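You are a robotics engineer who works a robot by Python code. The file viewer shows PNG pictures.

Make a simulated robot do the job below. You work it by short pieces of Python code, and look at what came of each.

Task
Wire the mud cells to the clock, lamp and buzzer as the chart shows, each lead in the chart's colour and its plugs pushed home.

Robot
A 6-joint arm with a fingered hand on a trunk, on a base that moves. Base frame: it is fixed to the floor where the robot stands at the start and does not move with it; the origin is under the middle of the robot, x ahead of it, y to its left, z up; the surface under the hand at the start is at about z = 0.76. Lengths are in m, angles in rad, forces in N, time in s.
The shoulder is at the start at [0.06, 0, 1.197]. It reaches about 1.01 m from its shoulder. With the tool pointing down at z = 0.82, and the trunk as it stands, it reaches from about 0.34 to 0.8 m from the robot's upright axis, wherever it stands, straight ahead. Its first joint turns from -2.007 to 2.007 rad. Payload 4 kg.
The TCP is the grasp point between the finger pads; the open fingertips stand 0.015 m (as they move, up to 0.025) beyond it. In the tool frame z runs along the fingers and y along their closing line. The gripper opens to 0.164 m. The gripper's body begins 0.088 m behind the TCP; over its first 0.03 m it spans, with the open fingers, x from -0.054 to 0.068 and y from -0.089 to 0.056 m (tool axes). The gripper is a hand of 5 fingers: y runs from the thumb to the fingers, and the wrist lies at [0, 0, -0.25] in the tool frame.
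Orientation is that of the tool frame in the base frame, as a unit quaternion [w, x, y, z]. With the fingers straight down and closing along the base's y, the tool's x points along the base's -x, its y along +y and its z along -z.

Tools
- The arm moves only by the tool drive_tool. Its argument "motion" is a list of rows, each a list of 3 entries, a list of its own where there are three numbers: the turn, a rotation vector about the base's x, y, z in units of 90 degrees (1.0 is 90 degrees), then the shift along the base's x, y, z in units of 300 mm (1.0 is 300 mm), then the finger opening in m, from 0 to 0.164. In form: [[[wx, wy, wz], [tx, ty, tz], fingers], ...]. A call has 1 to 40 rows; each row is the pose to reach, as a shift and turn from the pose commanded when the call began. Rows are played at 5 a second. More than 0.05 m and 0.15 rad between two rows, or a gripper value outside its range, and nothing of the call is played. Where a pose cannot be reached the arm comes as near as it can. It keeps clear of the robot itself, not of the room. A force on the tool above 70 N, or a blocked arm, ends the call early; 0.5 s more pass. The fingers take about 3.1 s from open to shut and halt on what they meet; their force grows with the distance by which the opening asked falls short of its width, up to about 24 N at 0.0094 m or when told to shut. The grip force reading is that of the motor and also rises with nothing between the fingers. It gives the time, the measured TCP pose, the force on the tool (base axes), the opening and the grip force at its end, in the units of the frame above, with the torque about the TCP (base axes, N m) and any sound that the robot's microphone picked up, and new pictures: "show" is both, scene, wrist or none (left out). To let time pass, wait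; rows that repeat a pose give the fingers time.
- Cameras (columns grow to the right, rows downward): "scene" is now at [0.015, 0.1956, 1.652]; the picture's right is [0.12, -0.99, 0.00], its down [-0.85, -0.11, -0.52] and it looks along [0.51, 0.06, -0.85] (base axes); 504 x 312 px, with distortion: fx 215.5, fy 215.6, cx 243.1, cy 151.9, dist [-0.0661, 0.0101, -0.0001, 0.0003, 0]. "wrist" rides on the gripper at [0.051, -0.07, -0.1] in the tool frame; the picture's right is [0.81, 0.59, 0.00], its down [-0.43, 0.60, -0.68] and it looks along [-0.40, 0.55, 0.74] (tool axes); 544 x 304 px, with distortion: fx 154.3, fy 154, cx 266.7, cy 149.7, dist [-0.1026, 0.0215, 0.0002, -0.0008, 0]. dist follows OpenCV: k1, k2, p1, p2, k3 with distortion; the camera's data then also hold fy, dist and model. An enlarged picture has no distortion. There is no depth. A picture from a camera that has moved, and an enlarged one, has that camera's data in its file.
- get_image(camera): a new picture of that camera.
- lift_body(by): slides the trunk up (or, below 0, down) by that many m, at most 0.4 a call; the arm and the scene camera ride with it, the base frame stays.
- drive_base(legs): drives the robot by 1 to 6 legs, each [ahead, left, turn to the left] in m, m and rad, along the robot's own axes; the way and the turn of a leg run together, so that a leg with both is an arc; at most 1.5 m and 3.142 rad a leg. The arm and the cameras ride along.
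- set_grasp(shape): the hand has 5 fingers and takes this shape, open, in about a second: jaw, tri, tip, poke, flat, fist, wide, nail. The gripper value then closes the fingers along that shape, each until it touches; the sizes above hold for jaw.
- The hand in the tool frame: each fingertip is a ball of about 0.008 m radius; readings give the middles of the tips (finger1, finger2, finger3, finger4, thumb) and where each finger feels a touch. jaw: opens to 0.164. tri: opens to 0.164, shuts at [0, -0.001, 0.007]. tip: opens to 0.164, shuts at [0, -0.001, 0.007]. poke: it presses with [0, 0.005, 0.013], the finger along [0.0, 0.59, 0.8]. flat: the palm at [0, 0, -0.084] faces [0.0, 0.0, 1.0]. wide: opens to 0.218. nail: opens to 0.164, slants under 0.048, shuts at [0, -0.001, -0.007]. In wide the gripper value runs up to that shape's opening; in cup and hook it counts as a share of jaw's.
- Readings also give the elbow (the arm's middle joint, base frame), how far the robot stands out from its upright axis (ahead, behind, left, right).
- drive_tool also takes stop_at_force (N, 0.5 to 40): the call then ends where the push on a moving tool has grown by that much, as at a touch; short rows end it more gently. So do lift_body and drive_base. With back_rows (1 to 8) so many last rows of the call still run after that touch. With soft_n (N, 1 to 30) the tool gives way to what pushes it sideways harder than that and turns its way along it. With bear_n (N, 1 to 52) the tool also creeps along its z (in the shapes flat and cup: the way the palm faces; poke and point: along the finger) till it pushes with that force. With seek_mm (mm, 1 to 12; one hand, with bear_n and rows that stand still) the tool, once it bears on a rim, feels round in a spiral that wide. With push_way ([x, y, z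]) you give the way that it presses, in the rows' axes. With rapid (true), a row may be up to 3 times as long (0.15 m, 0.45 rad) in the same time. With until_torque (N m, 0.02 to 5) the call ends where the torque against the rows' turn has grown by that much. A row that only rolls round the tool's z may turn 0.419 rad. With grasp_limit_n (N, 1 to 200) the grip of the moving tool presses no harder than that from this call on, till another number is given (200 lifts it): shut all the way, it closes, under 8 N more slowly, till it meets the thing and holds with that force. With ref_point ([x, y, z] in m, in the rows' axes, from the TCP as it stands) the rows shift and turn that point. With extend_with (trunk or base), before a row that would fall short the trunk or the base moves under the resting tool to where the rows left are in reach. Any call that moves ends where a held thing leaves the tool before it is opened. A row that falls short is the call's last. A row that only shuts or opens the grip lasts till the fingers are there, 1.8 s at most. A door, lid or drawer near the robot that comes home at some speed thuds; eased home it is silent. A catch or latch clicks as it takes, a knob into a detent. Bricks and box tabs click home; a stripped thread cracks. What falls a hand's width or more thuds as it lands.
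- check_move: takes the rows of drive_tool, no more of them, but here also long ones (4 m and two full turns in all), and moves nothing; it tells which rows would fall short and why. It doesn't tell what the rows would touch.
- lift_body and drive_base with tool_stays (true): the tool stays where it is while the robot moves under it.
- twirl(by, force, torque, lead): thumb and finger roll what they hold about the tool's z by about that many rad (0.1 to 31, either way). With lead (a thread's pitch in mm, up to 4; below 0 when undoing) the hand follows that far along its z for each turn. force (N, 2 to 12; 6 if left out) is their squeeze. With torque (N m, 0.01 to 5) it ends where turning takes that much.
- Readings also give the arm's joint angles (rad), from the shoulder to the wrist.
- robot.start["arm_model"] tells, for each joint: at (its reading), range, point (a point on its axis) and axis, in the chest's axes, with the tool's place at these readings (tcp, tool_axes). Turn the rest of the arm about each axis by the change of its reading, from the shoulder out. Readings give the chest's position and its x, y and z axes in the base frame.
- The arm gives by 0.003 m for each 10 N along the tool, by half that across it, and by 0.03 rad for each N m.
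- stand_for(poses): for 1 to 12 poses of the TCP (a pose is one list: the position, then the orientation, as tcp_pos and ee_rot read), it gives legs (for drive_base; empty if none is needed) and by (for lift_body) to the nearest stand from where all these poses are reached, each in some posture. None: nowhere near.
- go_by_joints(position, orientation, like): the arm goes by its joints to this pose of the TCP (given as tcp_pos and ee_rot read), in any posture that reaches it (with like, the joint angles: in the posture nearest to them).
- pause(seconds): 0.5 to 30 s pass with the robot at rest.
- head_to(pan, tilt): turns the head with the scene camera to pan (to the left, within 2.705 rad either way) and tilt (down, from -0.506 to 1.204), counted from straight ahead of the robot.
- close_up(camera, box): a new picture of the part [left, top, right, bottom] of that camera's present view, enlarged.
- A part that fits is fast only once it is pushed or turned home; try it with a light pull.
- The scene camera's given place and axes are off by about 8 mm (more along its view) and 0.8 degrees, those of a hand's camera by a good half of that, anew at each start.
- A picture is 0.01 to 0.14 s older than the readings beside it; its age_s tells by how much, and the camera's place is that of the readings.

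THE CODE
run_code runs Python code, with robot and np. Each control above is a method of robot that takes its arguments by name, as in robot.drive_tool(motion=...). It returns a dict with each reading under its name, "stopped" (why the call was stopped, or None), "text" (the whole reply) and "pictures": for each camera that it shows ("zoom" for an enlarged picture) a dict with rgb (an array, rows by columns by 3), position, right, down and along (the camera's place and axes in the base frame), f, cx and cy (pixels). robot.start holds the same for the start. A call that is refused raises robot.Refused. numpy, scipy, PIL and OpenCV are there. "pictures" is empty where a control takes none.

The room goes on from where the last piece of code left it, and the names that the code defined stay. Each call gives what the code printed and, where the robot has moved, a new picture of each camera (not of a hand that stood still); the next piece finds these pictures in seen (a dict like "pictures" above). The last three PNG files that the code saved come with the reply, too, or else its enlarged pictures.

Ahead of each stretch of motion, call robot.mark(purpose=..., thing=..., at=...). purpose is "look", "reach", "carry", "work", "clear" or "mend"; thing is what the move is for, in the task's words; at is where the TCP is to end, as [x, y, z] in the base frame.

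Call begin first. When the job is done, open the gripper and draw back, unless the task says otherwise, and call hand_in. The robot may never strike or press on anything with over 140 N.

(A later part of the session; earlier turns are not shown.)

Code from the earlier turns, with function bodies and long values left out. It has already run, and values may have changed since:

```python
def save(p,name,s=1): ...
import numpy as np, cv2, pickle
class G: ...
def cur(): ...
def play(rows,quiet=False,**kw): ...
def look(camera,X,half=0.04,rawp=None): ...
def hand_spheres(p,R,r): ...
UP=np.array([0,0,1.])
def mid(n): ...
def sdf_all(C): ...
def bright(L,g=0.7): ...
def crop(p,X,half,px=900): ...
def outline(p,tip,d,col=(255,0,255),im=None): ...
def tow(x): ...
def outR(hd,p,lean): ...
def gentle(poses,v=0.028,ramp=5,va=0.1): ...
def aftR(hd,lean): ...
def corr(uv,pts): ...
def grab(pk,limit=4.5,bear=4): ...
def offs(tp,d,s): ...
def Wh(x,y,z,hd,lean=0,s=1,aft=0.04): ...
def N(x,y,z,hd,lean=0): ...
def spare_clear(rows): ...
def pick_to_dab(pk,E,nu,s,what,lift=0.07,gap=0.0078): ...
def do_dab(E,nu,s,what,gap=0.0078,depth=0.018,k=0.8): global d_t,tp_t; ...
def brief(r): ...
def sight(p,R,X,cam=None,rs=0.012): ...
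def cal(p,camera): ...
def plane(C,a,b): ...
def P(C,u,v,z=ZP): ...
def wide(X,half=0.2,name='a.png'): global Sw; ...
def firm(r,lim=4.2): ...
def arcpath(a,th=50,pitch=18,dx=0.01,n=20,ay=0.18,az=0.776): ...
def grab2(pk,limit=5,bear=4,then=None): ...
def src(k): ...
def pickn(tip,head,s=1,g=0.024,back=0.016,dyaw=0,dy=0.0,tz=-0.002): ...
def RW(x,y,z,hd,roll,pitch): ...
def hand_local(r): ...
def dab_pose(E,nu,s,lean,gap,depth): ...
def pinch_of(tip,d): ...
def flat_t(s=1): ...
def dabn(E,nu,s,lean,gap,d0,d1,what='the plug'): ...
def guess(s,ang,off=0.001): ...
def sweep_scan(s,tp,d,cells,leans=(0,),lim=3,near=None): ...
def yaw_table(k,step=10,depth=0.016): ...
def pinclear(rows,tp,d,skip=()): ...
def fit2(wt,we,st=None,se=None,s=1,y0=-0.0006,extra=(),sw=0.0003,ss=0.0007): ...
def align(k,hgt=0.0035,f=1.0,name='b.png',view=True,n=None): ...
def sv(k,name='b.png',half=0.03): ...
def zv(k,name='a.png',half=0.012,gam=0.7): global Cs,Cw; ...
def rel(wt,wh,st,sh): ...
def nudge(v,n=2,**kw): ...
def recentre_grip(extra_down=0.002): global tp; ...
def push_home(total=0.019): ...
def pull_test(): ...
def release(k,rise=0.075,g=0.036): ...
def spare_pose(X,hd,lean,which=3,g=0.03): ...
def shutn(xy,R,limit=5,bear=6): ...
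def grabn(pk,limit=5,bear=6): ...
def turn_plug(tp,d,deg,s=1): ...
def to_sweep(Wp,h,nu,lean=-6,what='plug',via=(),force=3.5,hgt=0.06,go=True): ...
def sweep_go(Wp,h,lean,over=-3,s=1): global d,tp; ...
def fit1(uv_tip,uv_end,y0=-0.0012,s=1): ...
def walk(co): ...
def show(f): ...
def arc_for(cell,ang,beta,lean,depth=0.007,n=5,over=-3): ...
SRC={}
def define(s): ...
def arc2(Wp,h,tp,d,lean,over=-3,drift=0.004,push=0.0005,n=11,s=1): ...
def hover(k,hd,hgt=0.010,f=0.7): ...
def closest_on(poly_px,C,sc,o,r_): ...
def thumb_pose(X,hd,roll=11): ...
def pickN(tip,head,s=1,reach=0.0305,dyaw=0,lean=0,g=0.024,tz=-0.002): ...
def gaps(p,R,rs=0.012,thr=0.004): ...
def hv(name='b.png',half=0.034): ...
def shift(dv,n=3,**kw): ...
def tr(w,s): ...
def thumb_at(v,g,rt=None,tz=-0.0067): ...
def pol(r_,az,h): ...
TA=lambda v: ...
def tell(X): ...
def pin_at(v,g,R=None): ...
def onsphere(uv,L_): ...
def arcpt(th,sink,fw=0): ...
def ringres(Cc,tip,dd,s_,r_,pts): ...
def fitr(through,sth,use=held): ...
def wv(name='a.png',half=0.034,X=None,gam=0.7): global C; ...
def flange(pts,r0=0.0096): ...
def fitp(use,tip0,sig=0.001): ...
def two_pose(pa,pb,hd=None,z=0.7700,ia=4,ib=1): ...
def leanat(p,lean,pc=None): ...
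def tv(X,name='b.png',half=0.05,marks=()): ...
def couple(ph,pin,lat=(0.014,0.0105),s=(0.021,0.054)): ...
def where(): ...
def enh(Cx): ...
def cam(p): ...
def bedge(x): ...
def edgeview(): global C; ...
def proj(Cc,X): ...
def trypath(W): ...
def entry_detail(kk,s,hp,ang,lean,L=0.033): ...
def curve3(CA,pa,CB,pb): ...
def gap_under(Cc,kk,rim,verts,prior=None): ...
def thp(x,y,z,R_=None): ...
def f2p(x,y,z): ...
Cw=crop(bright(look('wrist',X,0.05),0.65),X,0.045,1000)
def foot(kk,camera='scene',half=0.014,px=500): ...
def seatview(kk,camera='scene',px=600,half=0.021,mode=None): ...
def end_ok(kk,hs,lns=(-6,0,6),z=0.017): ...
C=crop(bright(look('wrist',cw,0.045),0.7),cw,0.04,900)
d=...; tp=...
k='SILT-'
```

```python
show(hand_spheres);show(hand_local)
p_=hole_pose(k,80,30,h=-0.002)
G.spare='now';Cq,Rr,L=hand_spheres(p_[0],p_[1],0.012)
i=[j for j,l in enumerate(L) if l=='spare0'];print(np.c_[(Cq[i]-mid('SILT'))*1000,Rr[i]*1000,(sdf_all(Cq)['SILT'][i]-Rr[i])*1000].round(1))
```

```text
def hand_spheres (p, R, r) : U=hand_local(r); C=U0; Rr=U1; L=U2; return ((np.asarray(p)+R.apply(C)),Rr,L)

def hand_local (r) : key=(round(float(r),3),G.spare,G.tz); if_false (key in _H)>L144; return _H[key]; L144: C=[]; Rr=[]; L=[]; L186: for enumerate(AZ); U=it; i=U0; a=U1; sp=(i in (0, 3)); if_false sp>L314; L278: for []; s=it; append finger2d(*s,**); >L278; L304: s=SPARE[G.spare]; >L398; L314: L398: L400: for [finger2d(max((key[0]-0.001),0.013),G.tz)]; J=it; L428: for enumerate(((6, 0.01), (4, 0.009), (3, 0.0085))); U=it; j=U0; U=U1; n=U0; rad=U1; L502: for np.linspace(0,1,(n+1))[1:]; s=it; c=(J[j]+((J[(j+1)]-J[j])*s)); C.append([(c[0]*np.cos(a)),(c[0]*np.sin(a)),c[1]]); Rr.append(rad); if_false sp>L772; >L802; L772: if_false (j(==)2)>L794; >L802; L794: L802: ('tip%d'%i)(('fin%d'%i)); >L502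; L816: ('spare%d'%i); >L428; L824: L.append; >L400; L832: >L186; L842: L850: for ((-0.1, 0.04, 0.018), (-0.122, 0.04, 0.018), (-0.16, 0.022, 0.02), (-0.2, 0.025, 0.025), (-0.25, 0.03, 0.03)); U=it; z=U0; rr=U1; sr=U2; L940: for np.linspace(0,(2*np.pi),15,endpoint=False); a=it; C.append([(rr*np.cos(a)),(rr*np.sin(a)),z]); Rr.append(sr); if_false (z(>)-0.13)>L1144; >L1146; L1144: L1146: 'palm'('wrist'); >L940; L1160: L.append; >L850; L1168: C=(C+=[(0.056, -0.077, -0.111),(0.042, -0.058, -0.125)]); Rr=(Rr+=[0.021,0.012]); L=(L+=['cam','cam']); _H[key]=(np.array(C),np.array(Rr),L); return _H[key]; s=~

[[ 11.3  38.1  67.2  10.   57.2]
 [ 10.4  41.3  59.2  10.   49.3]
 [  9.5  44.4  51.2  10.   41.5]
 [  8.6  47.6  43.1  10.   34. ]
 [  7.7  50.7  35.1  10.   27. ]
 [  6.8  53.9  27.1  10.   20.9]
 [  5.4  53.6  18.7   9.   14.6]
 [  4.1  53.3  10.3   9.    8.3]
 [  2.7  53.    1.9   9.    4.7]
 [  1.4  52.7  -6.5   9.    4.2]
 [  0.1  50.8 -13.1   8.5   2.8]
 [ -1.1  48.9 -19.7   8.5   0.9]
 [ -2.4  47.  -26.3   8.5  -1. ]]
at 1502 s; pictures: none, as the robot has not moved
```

```python
a=cur()
to_hole2(92,26,[(a[0]+np.array([-0.001,0.002,0.012]),55,3.3),(a[0]+np.array([-0.008,0.008,0.045]),55,4),((0.715,0.52,0.865),57,9),((0.63,0.50,0.91),63,17),((0.545,0.44,0.915),73,24),((0.51,0.385,0.885),80,26)],'yellow plug to SILT−',h=0.007,rise=0,last=((0,0.004,0.014),),vl=0.02,need=0.0)
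```

```text
24 0.0 [0.03, 0.05, 0.07, 0.03, 0.04, 0.02] (np.float64(0.95), np.float64(1.32)) (np.float64(0.75), np.float64(0.91)) [(1.4, 'SILT', 'spare0', 20), (21.4, 'plug PEAT+', 'tip2', 20), (25.5, 'board', 'spare0', 20), (28.6, 'CLOCK', 'spare3', 0)] (36.3, 'SILT', 17) | end: SILT/spare0 1.4 [0.5014 0.3481 0.8486]
1507.5  tcp [0.5022, 0.3481, 0.8487] F [0.1, -0.3, 0.3] gap 0.0085 4.9 touch [None, [0.0062, 0.0062, -0.0064], [-0.0056, 0.0059, -0.0103], None, [0.0008, -0.0059, -0.0078]]  j [-0.24, 0.37, 2.06, -0.51, 0.95, 0.75]
    off target mm [0.8 0.  0.1] deg [ 0.35  0.03 -0.  ]
at 1508 s; pictures: scene, wrist, a.png, b.png
```

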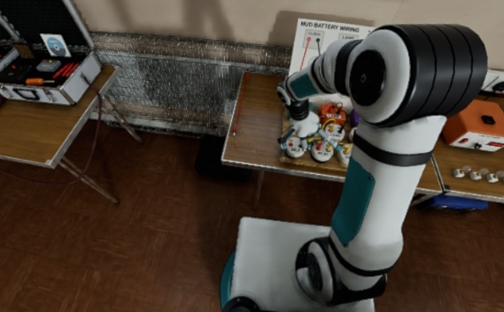

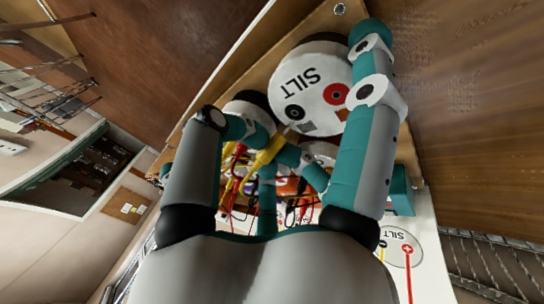

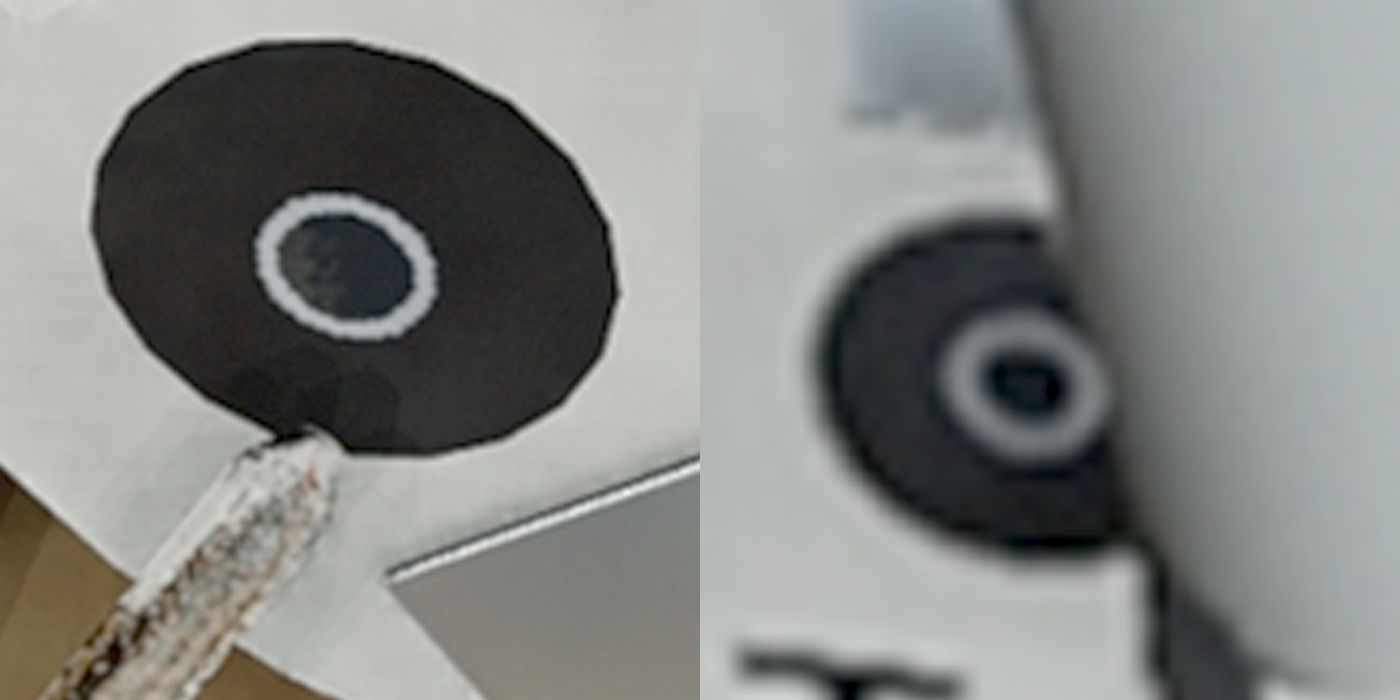

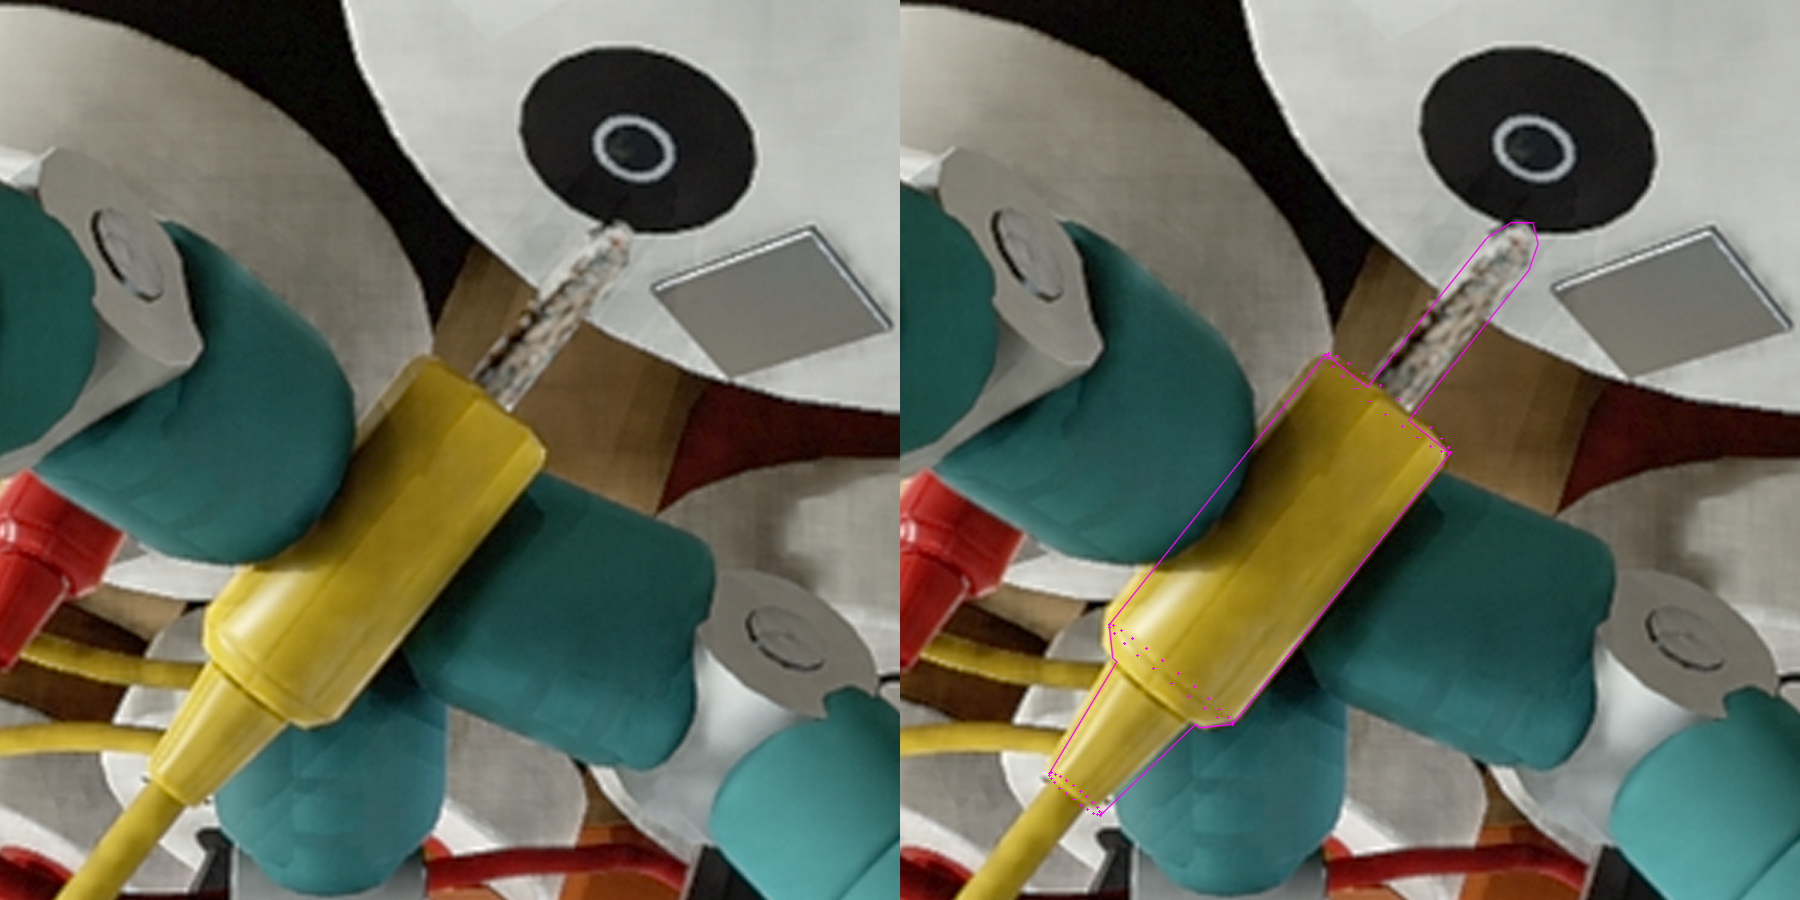

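```python
tp,d=fitR({'bot':[(424,356),(546,452)],'sh':[(205,614),(338,719)],'bb':[(213,663),(288,722)],'be':[(150,770),(196,806)]},pts=[(0,(626,225))])
e=off5((330,435),(347,266),red=False)
print(G.tips,flange(C,P(C,634,148,0.821),red=False))
X=tow(tp-d*0.035);Cs2=crop(bright(look('scene',X,0.04),0.7),X,0.035,900)
save(np.hstack([outline(C,tow(tp),G.R.apply(d)),outline(Cs2,tow(tp),G.R.apply(d))]),'b.png')
```

```text
tip [ 0.0305 -0.0036  0.0095] down 34.3 side -4.1 pinch [ 0.0012 -0.0011 -0.0105] reach 0.0356 offs -3.2 rms 1.41 tips [np.float64(0.0136), np.float64(0.0129), np.float64(0.011)]
   flange 139 [-1.27 -0.05  0.51] rms 0.089
   tip [ 2.9 -1.3  5.3] off the ray 0.1 e [ 2.9 -2.   6.5] slant 59.7
   flange 138 [-1.01 -0.5  -0.08] rms 0.042
[[ 0.0952 -0.0319  0.0021]
 [ 0.007   0.012  -0.007 ]
 [-0.0083  0.0099 -0.0078]
 [-0.1028 -0.0328 -0.0023]
 [ 0.0004 -0.0119 -0.0078]] [0.4994 0.3726 0.821 ]
at 1508 s; pictures: b.png
```

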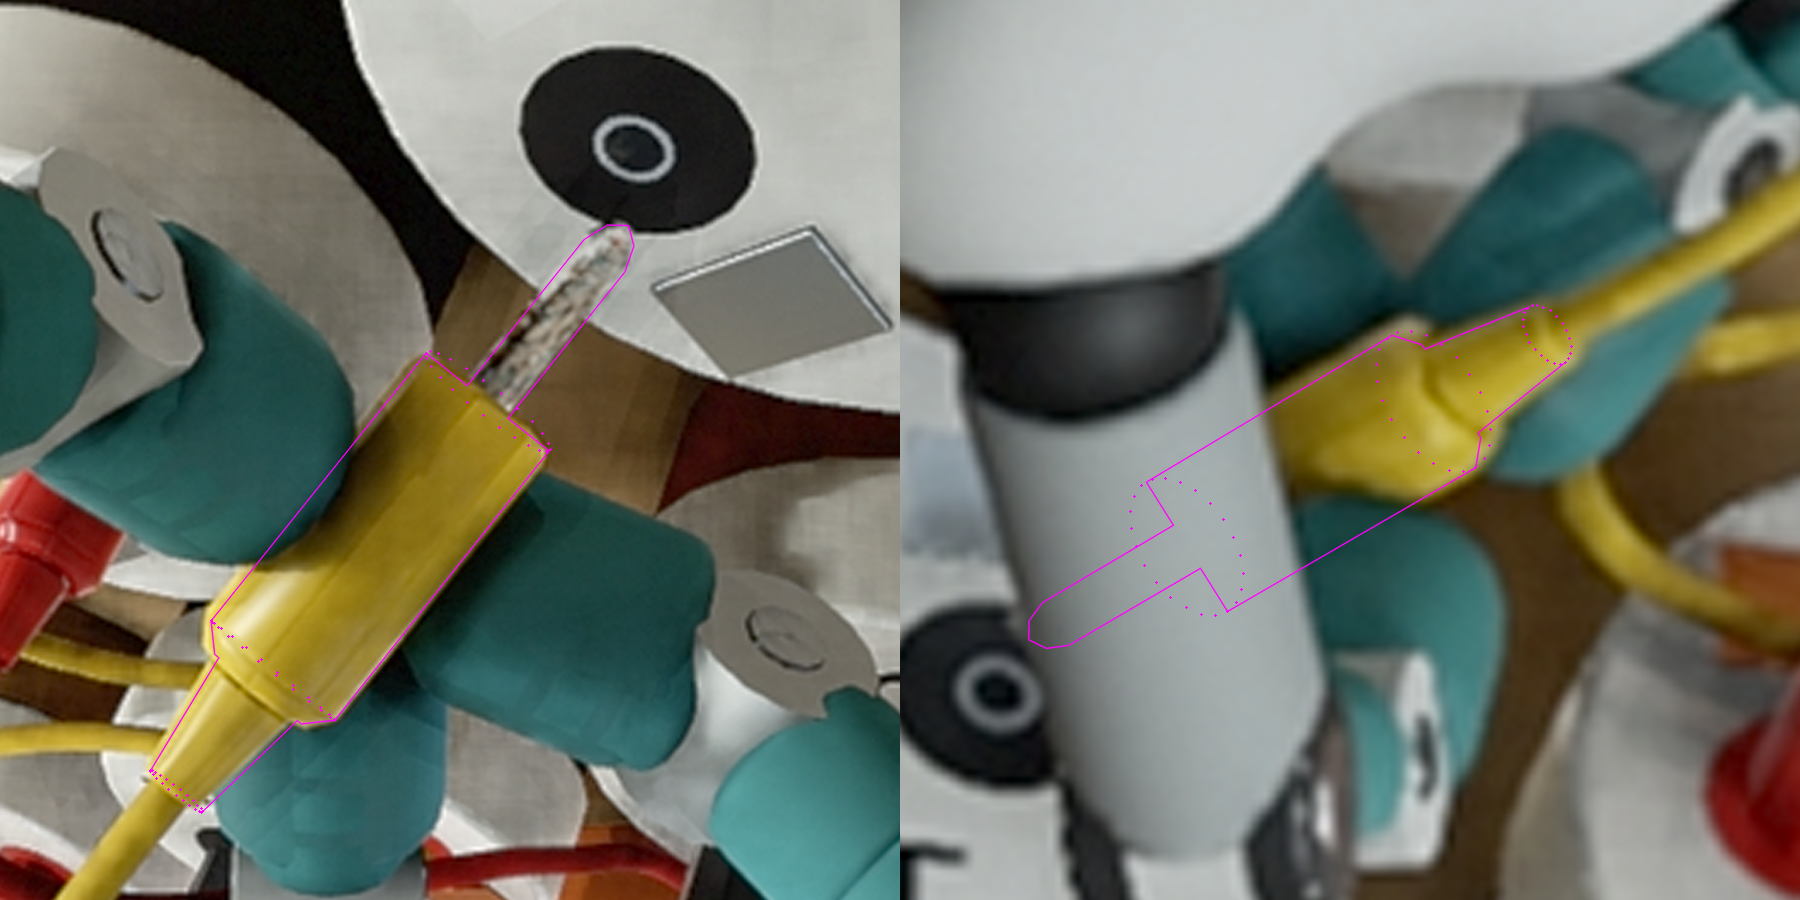

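```python
F=flange(C,P(C,634,148,0.821),red=False)
sh_=F-P(Cs2,995-900,692,F[2]);print(sh_*1000)
Cs3=dict(Cs2);Cs3['position']=np.array(Cs2['position'])+sh_
im=outline(Cs3,tow(tp),G.R.apply(d))
X=tow(tp-d*0.043);Cz=crop(bright(look('scene',X,0.02),0.7),X,0.018,900);Cz['position']=np.array(Cz['position'])+sh_
save(np.hstack([Cz['rgb'],outline(Cz,tow(tp),G.R.apply(d))]),'b.png')
```

```text
flange 138 [-1.01 -0.5  -0.08] rms 0.042
[-1.3755 -0.456  -0.    ]
at 1508 s; pictures: b.png
```

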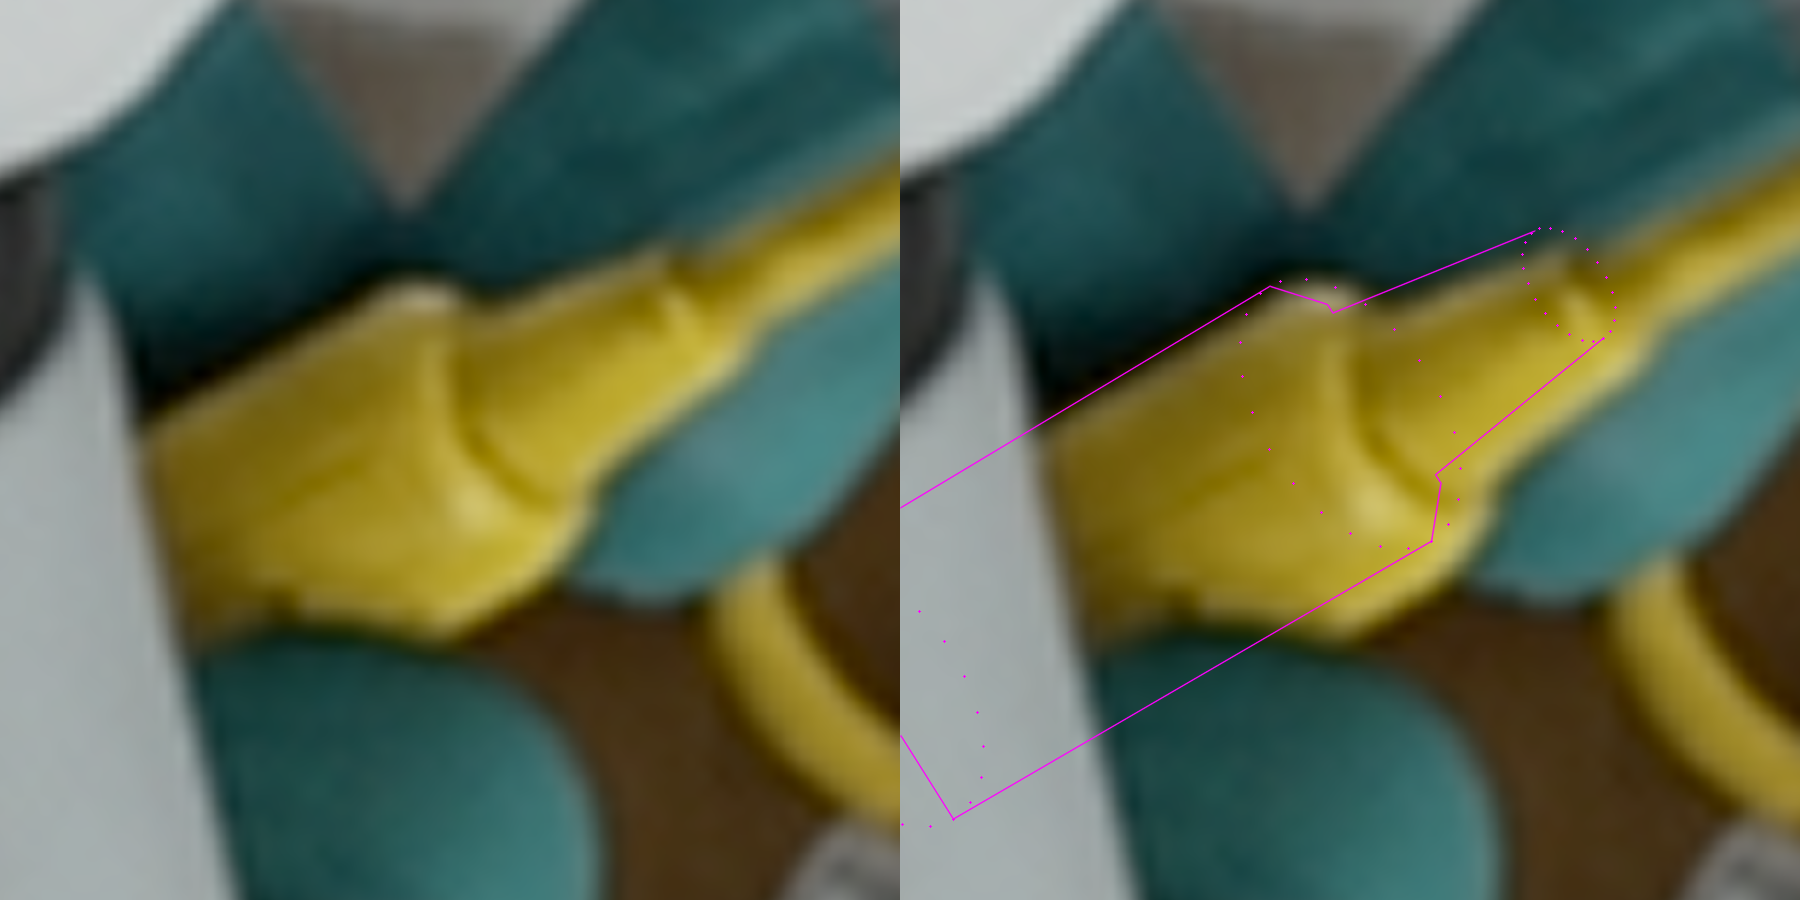

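```python
define('''
def over5(e,what,more=7.0,h=0.0022,dyaw=0,need=1.5):
    """leans further and brings the pin's end just over the mouth"""
    global Harm
    w=G.R.apply(d);u=unit(w*[1,1,0]);a=cur();pe=tp-d*0.0013;T=a[0]+a[1].apply(pe);Harm=tow(pe)-e
    Rm=lambda f: Rot.from_rotvec(UP*np.radians(dyaw*f))*Rot.from_rotvec(np.cross(UP,u)*np.radians(more*f))*a[1]
    m=UP*h;xs=[(e+(m-e)*np.array([0.4,0.4,0.1]),0.34),(e+(m-e)*np.array([0.8,0.8,0.4]),0.68),(m+UP*0.0007,1),(m,1),(m,1)]
    ent=[(T+x-e-Rm(f).apply(pe),Rm(f),0.0) for x,f in xs]
    G.spare='now';w=worst(ent,rs=0.012);print('   ',w[:3],sight(ent[-1][0],ent[-1][1],SOCK[k]+UP*0.003)[0])
    if w[0][0]<need: print('NOT MOVED');return
    robot.mark(purpose='carry',thing=what+' into '+k.replace('-','−'),at=[float(v) for v in ent[-1][0]])
    r=play(ent,stop_at_force=3);print('   by the arm',((tow(pe)-Harm)*1000).round(1));zv(k,'a.png');wv('b.png');return r
''')
e=np.array([0.0032,-0.0025,0.0062])
over5(e,'yellow plug',more=5,h=0.0042,dyaw=16,need=0.5)
```

```text
[(3.2, 'SILT', 'spare0', 0), (17.7, 'board', 'spare0', 3), (24.6, 'plug PEAT-', 'spare3', 3)] 3
1508.7  tcp [0.505, 0.3534, 0.8493] F [0.2, -0.3, 0.5] gap 0.0084 4.1 touch [None, [0.0056, 0.0053, -0.0074], [-0.0055, 0.006, -0.0097], None, [0.0009, -0.0054, -0.0085]]  j [-0.31, 0.34, 2.15, -0.71, 0.88, 0.72]
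    off target mm [1.  0.1 0.8] deg [ 0.34 -0.24  0.15]
   by the arm [0.3 0.1 4.8]
at 1509 s; pictures: scene, wrist, a.png, b.png
```

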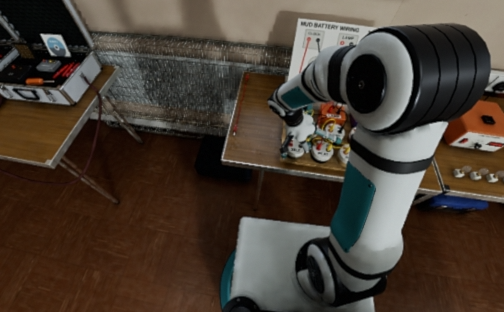

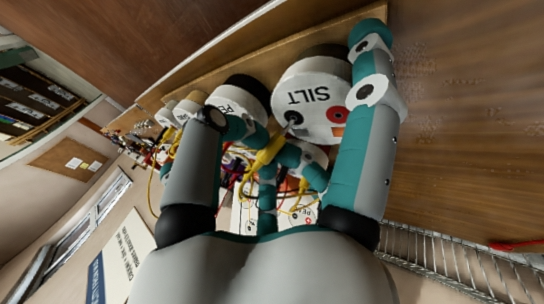

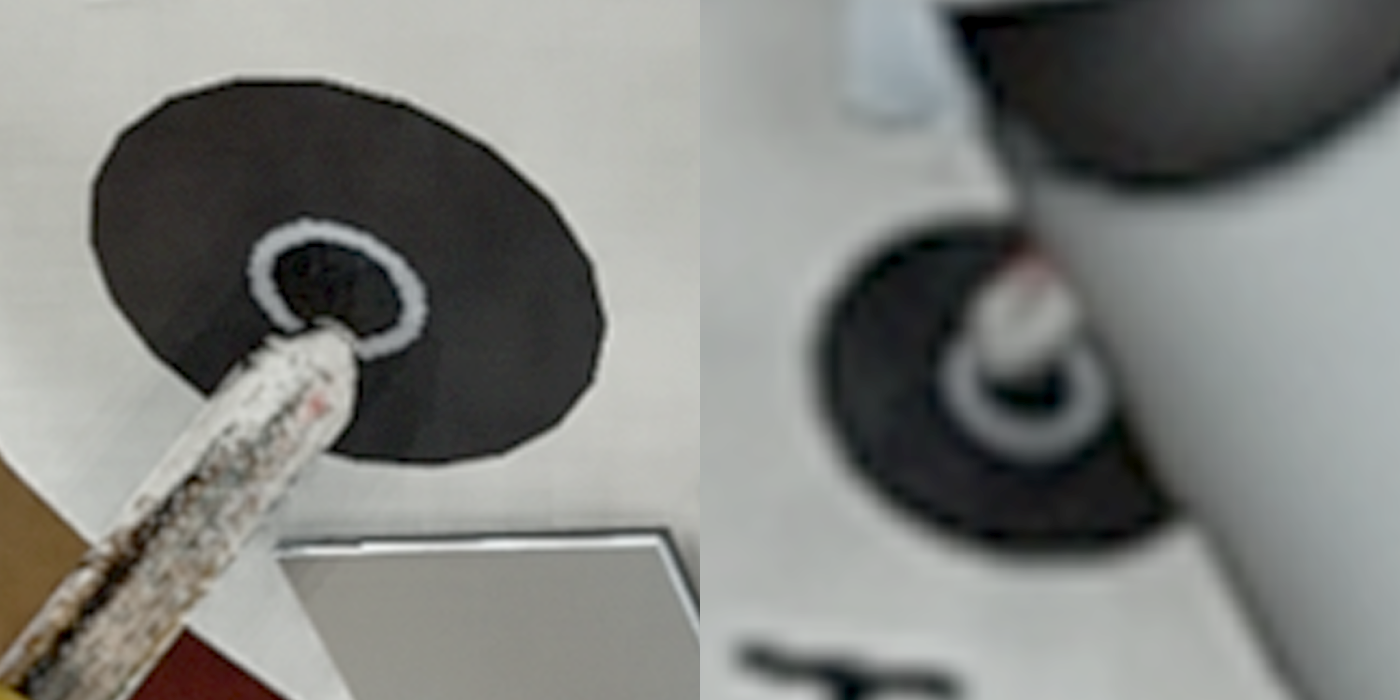

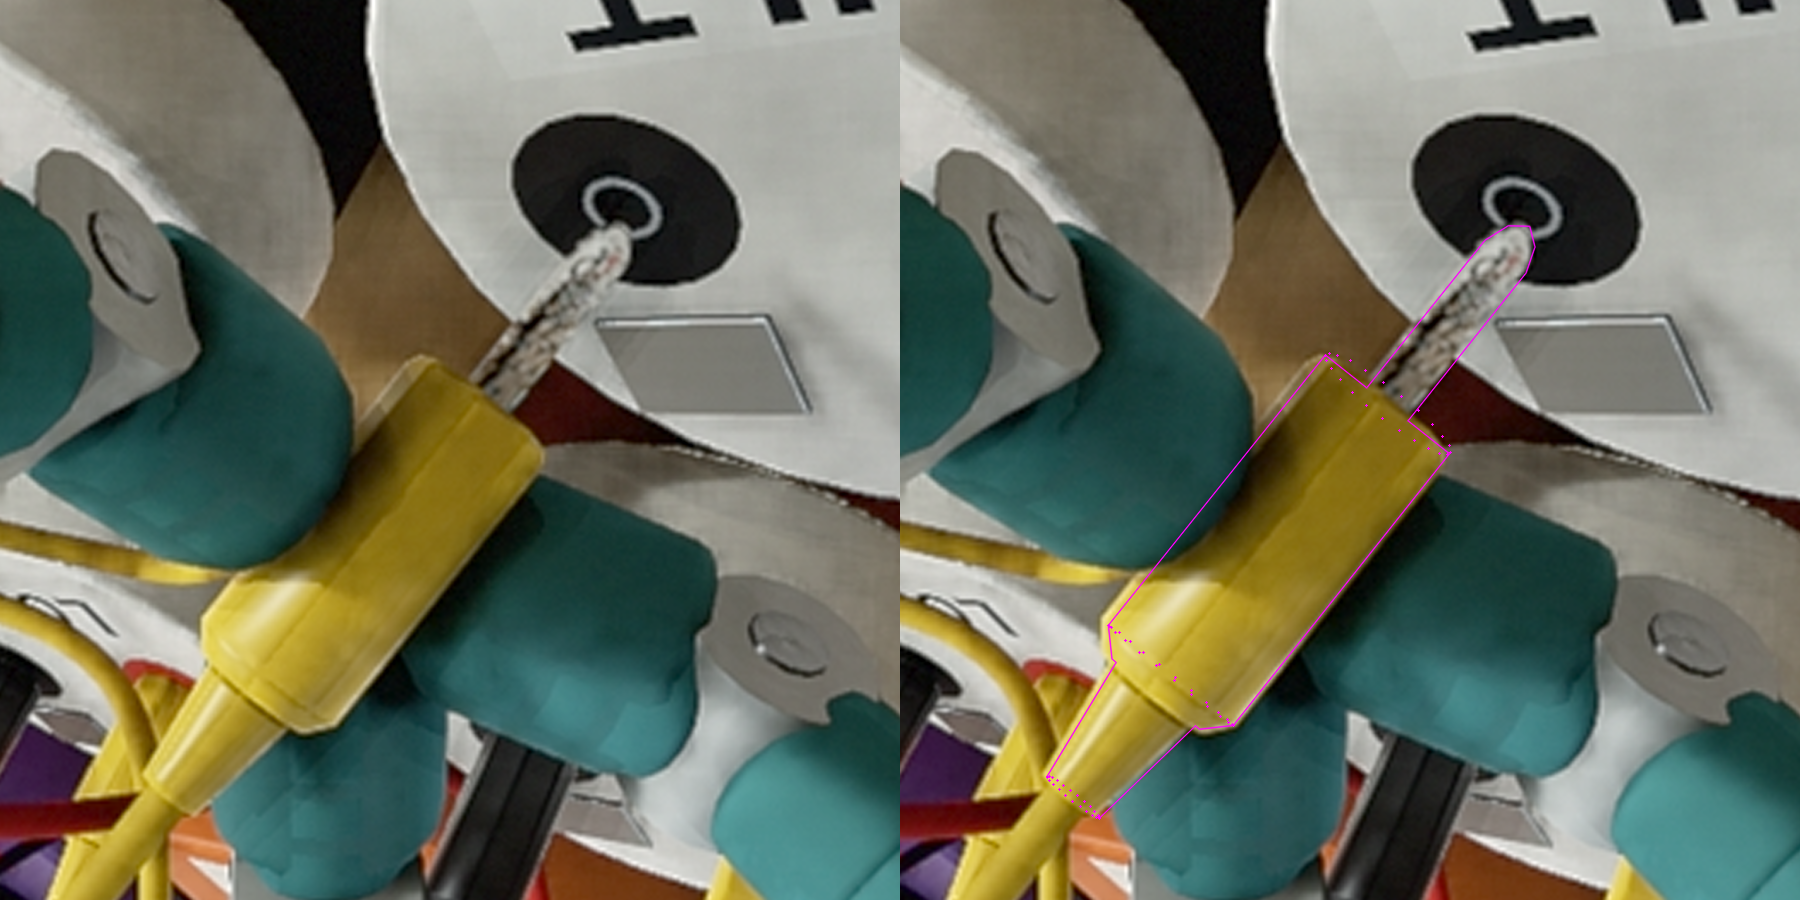

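```python
e1=off5((341,326),(337,289),red=False)
m=rel((341,326),(337,289),(1006,360),(1027,383));e2=m-G.R.apply(d)*0.0013;print(e2*1000)
m=rel((322,356),(337,289),(1020,330),(1027,383));print(m*1000)
```

```text
flange 130 [-0.87 -0.73  1.47] rms 0.036
   tip [-0.7  1.5  3. ] off the ray 0.4 e [-0.6  0.9  4.2] slant 64.8
tip - hole mm [-0.82  1.56  2.76] miss 0.02 model [-1.4  0.9  4.4]
[-0.68    1.0221  3.9395]
tip - hole mm [-0.32  1.17  3.96] miss 0.24 model [-1.4  0.9  4.4]
[-0.3164  1.1687  3.9641]
at 1509 s; pictures: none, as the robot has not moved
```

```python
e=np.array([-0.0006,0.001,0.004]);down5(e,'yellow plug',z=-0.0023)
```

```text
1509.9  tcp [0.5058, 0.3526, 0.8421] F [-0.6, -0.5, -0.2] gap 0.0084 4.7 touch [None, [0.0055, 0.006, -0.0073], [-0.0062, 0.006, -0.0096], None, [0.0003, -0.007, -0.0074]]  j [-0.31, 0.36, 2.15, -0.72, 0.87, 0.73]
    off target mm [ 1.3  0.  -0.1] deg [ 0.42 -0.15  0.13]
    [0.56, 0.23, 0.43] by the arm [ 1.  -0.7 -2.3]
at 1510 s; pictures: scene, wrist, a.png, b.png
```

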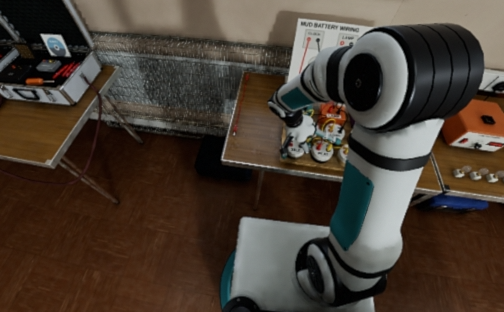

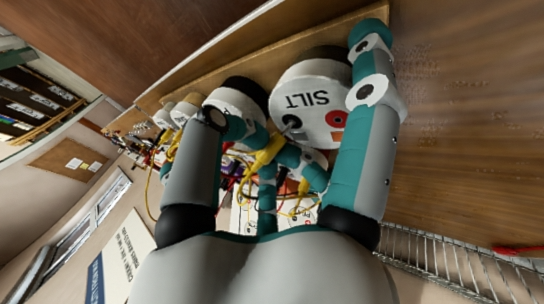

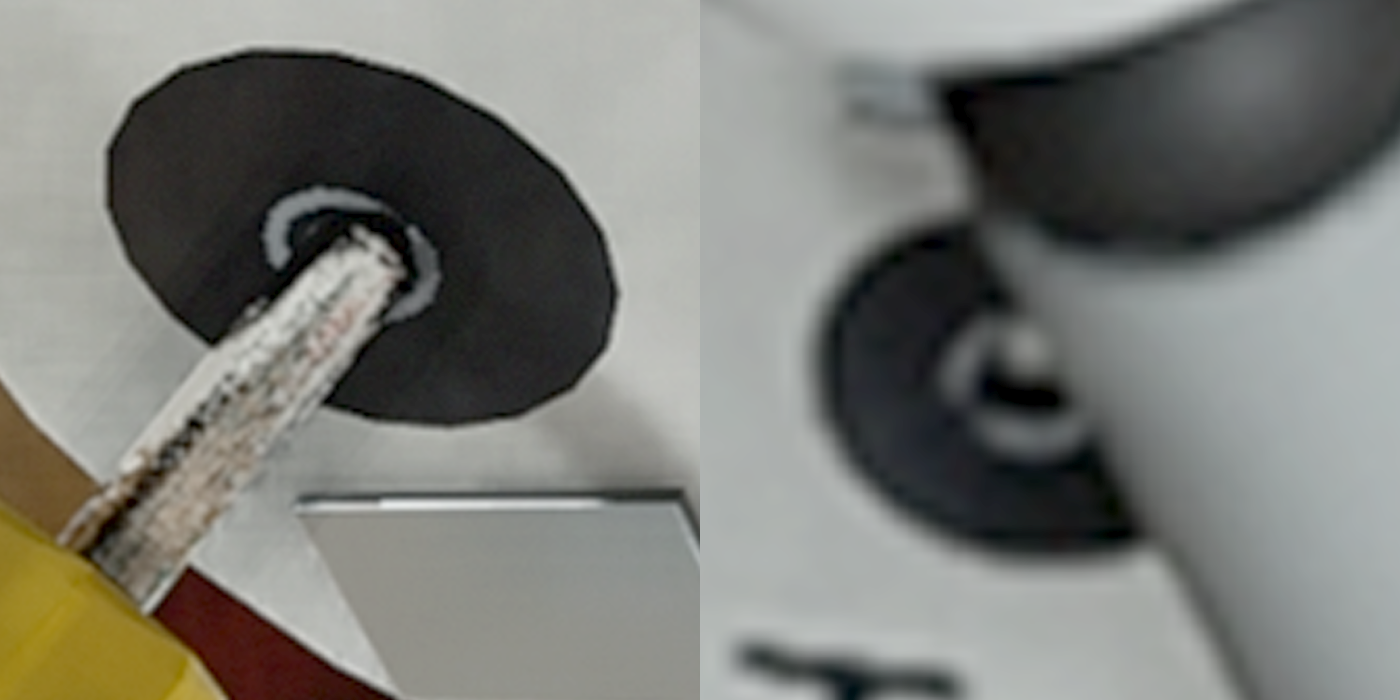

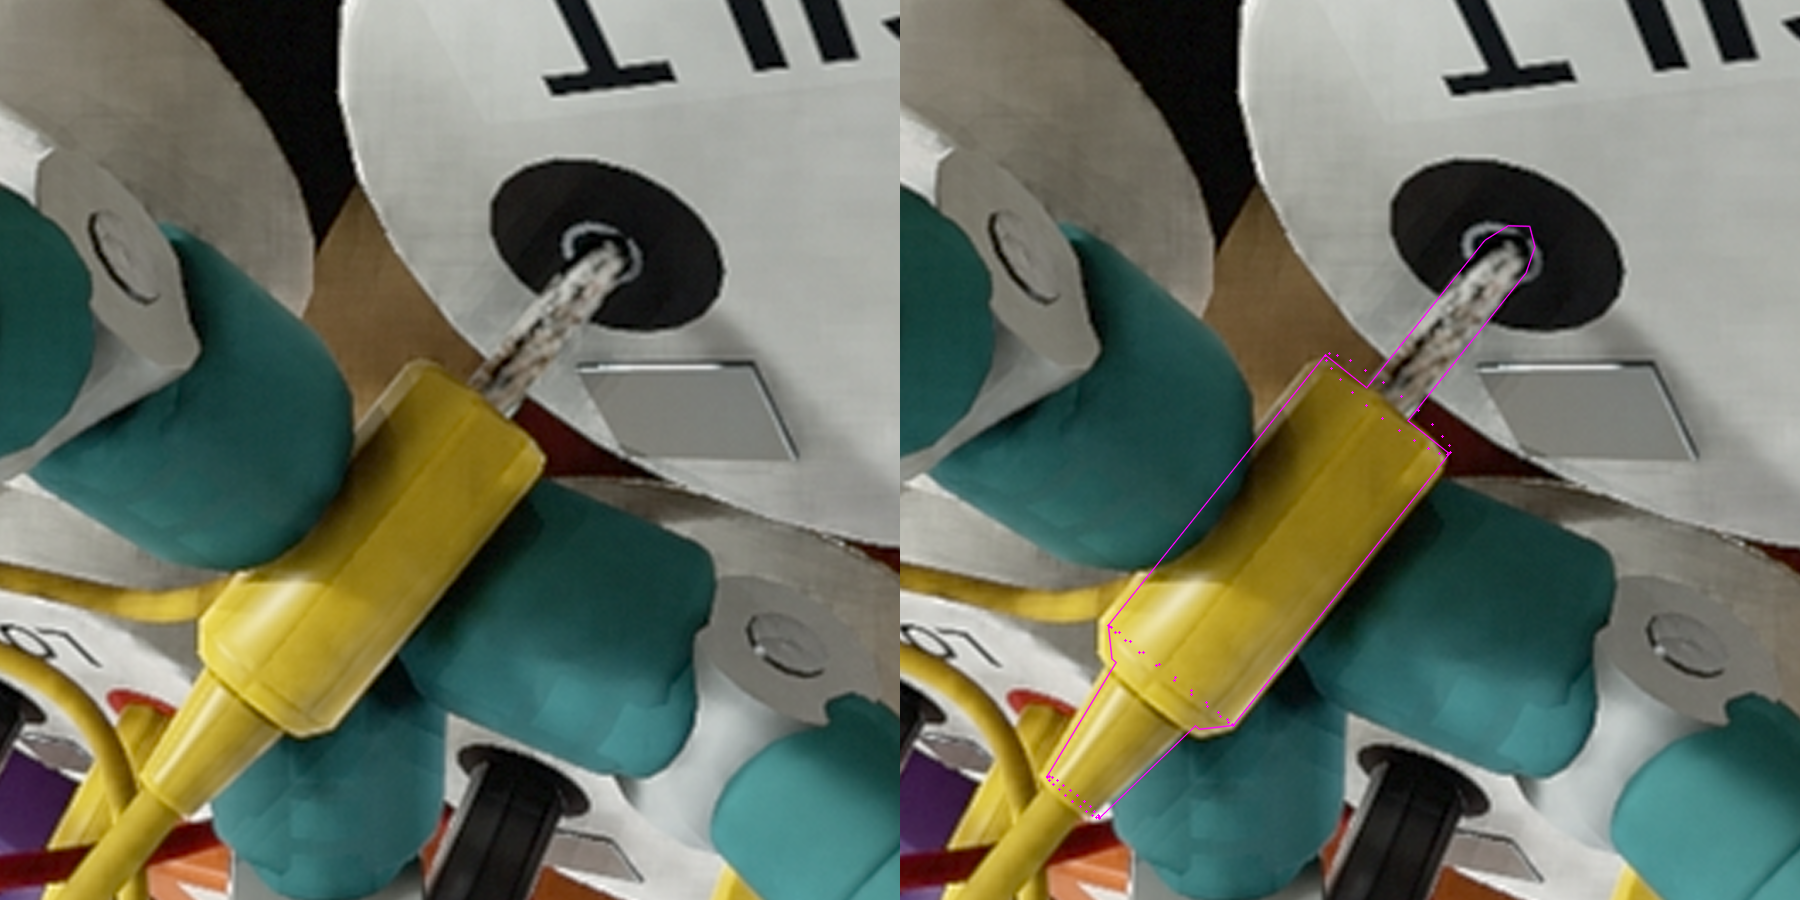

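```python
F=flange(Cw,P(Cw,352,254,0.821),red=False)
t3,d3=fitR({'bot':[(420,361),(546,458)],'sh':[(199,622),(336,729)],'bb':[(207,671),(283,731)],'be':[(141,778),(190,818)]},pts=[(0.008,(560,309))])
print((tow(t3)-F)*1000,(tow(tp)-F)*1000,G.R.apply(d3),(tow(pinch_of(t3,d3))-F)*1000)
print(off5((402,212),(352,254),red=False))
```

```text
flange 131 [-1.08 -0.61  0.11] rms 0.037
tip [ 0.0304 -0.0037  0.0091] down 34.1 side -4.1 pinch [ 0.0013 -0.0012 -0.0106] reach 0.0353 offs -3.4 rms 1.52 tips [np.float64(0.0137), np.float64(0.0131), np.float64(0.011)]
[ 0.3936  1.0417 -2.4215] [ 0.4781  0.9352 -2.8446] [-0.1106  0.4156 -0.9028] [  4.2957 -13.6214  29.4302]
   flange 131 [-1.08 -0.61  0.11] rms 0.037
   tip [ 0.8  0.6 -2.3] off the ray 0.7 e [ 0.9  0.1 -1.2] slant 64.7
[ 0.0009  0.0001 -0.0012]
at 1510 s; pictures: none, as the robot has not moved
```

```python
X=F.copy();L=look('wrist',X,0.012);acc=L['rgb'].astype(float)
for i in range(3): acc+=look('wrist',X,0.012)['rgb']
L['rgb']=(acc/4).astype(np.uint8);Cz=crop(L,X,0.0065,900);im=(np.clip(Cz['rgb']/110,0,1)**0.6*255).astype(np.uint8);Cz['rgb']=im
Ls=look('scene',X,0.012);acc=Ls['rgb'].astype(float)
for i in range(5): acc+=look('scene',X,0.012)['rgb']
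Ls['rgb']=(acc/6).astype(np.uint8);Cy=crop(Ls,X,0.008,900);im2=(np.clip(Cy['rgb']/150,0,1)**0.6*255).astype(np.uint8)
save(np.hstack([im,im2]),'a.png')
```

```text
at 1510 s; pictures: a.png
```

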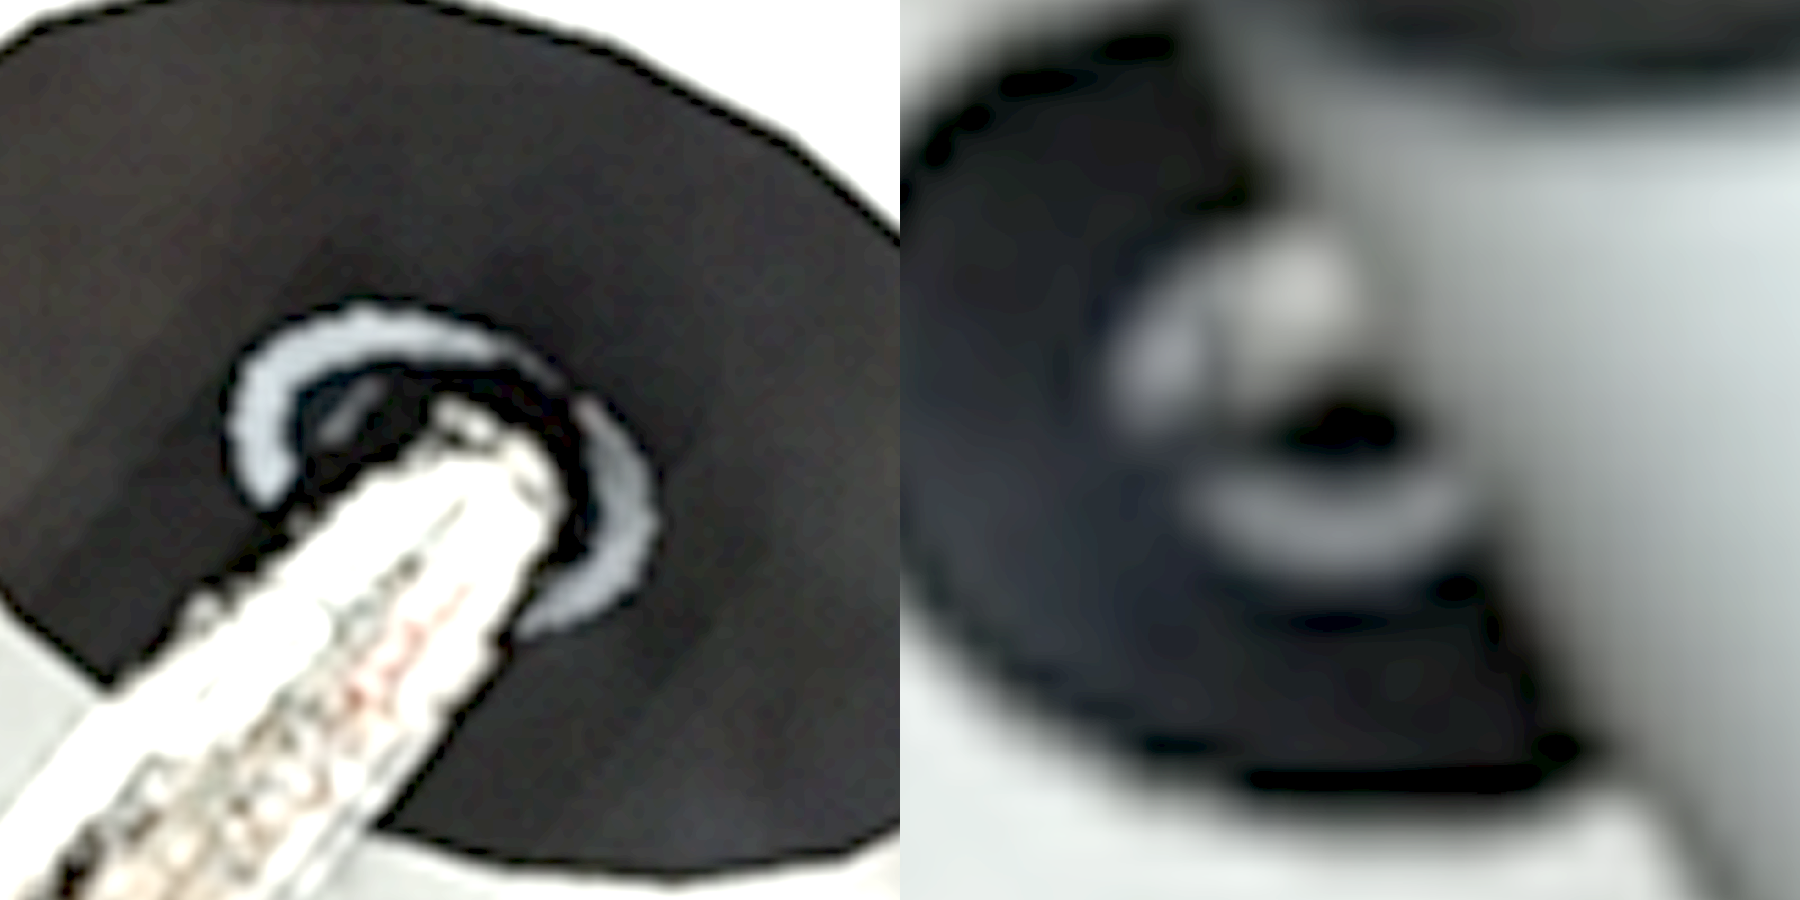

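```python
define('''
def zz(F,name='a.png',gain=110):
    L=look('wrist',F,0.012);Cz=crop(L,F,0.0065,800);im=(np.clip(Cz['rgb']/gain,0,1)**0.6*255).astype(np.uint8)
    Ls=look('scene',F,0.012);acc=Ls['rgb'].astype(float)
    for i in range(3): acc+=look('scene',F,0.012)['rgb']
    Ls['rgb']=(acc/4).astype(np.uint8);Cy=crop(Ls,F,0.008,800);im2=(np.clip(Cy['rgb']/(gain+40),0,1)**0.6*255).astype(np.uint8)
    save(np.hstack([im,im2]),name)
''')
a=cur();s=np.array([0.0006,-0.0010,0])
robot.mark(purpose='carry',thing='yellow plug into SILT−',at=[float(v) for v in a[0]+s])
r=play([(a[0]+s,a[1],0.0),(a[0]+s-UP*0.0006,a[1],0.0),(a[0]+s-UP*0.0013,a[1],0.0),(a[0]+s-UP*0.0013,a[1],0.0),(a[0]+s-UP*0.0013,a[1],0.0)],stop_at_force=3);print(r.get('mean force'))
zz(F);wv('b.png')
```

```text
1511.1  tcp [0.5048, 0.3528, 0.8419] F [0.3, -1.7, 0.9] gap 0.0084 4.3 touch [None, [0.0065, 0.006, -0.007], [-0.0057, 0.0057, -0.0103], None, [0.0007, -0.0065, -0.0083]]  j [-0.31, 0.36, 2.15, -0.72, 0.86, 0.73]
    off target mm [-0.3  1.2  1. ] deg [ 0.42 -0.15  0.13]
[0.46, -0.87, 1.19]
at 1511 s; pictures: scene, wrist, a.png, b.png
```

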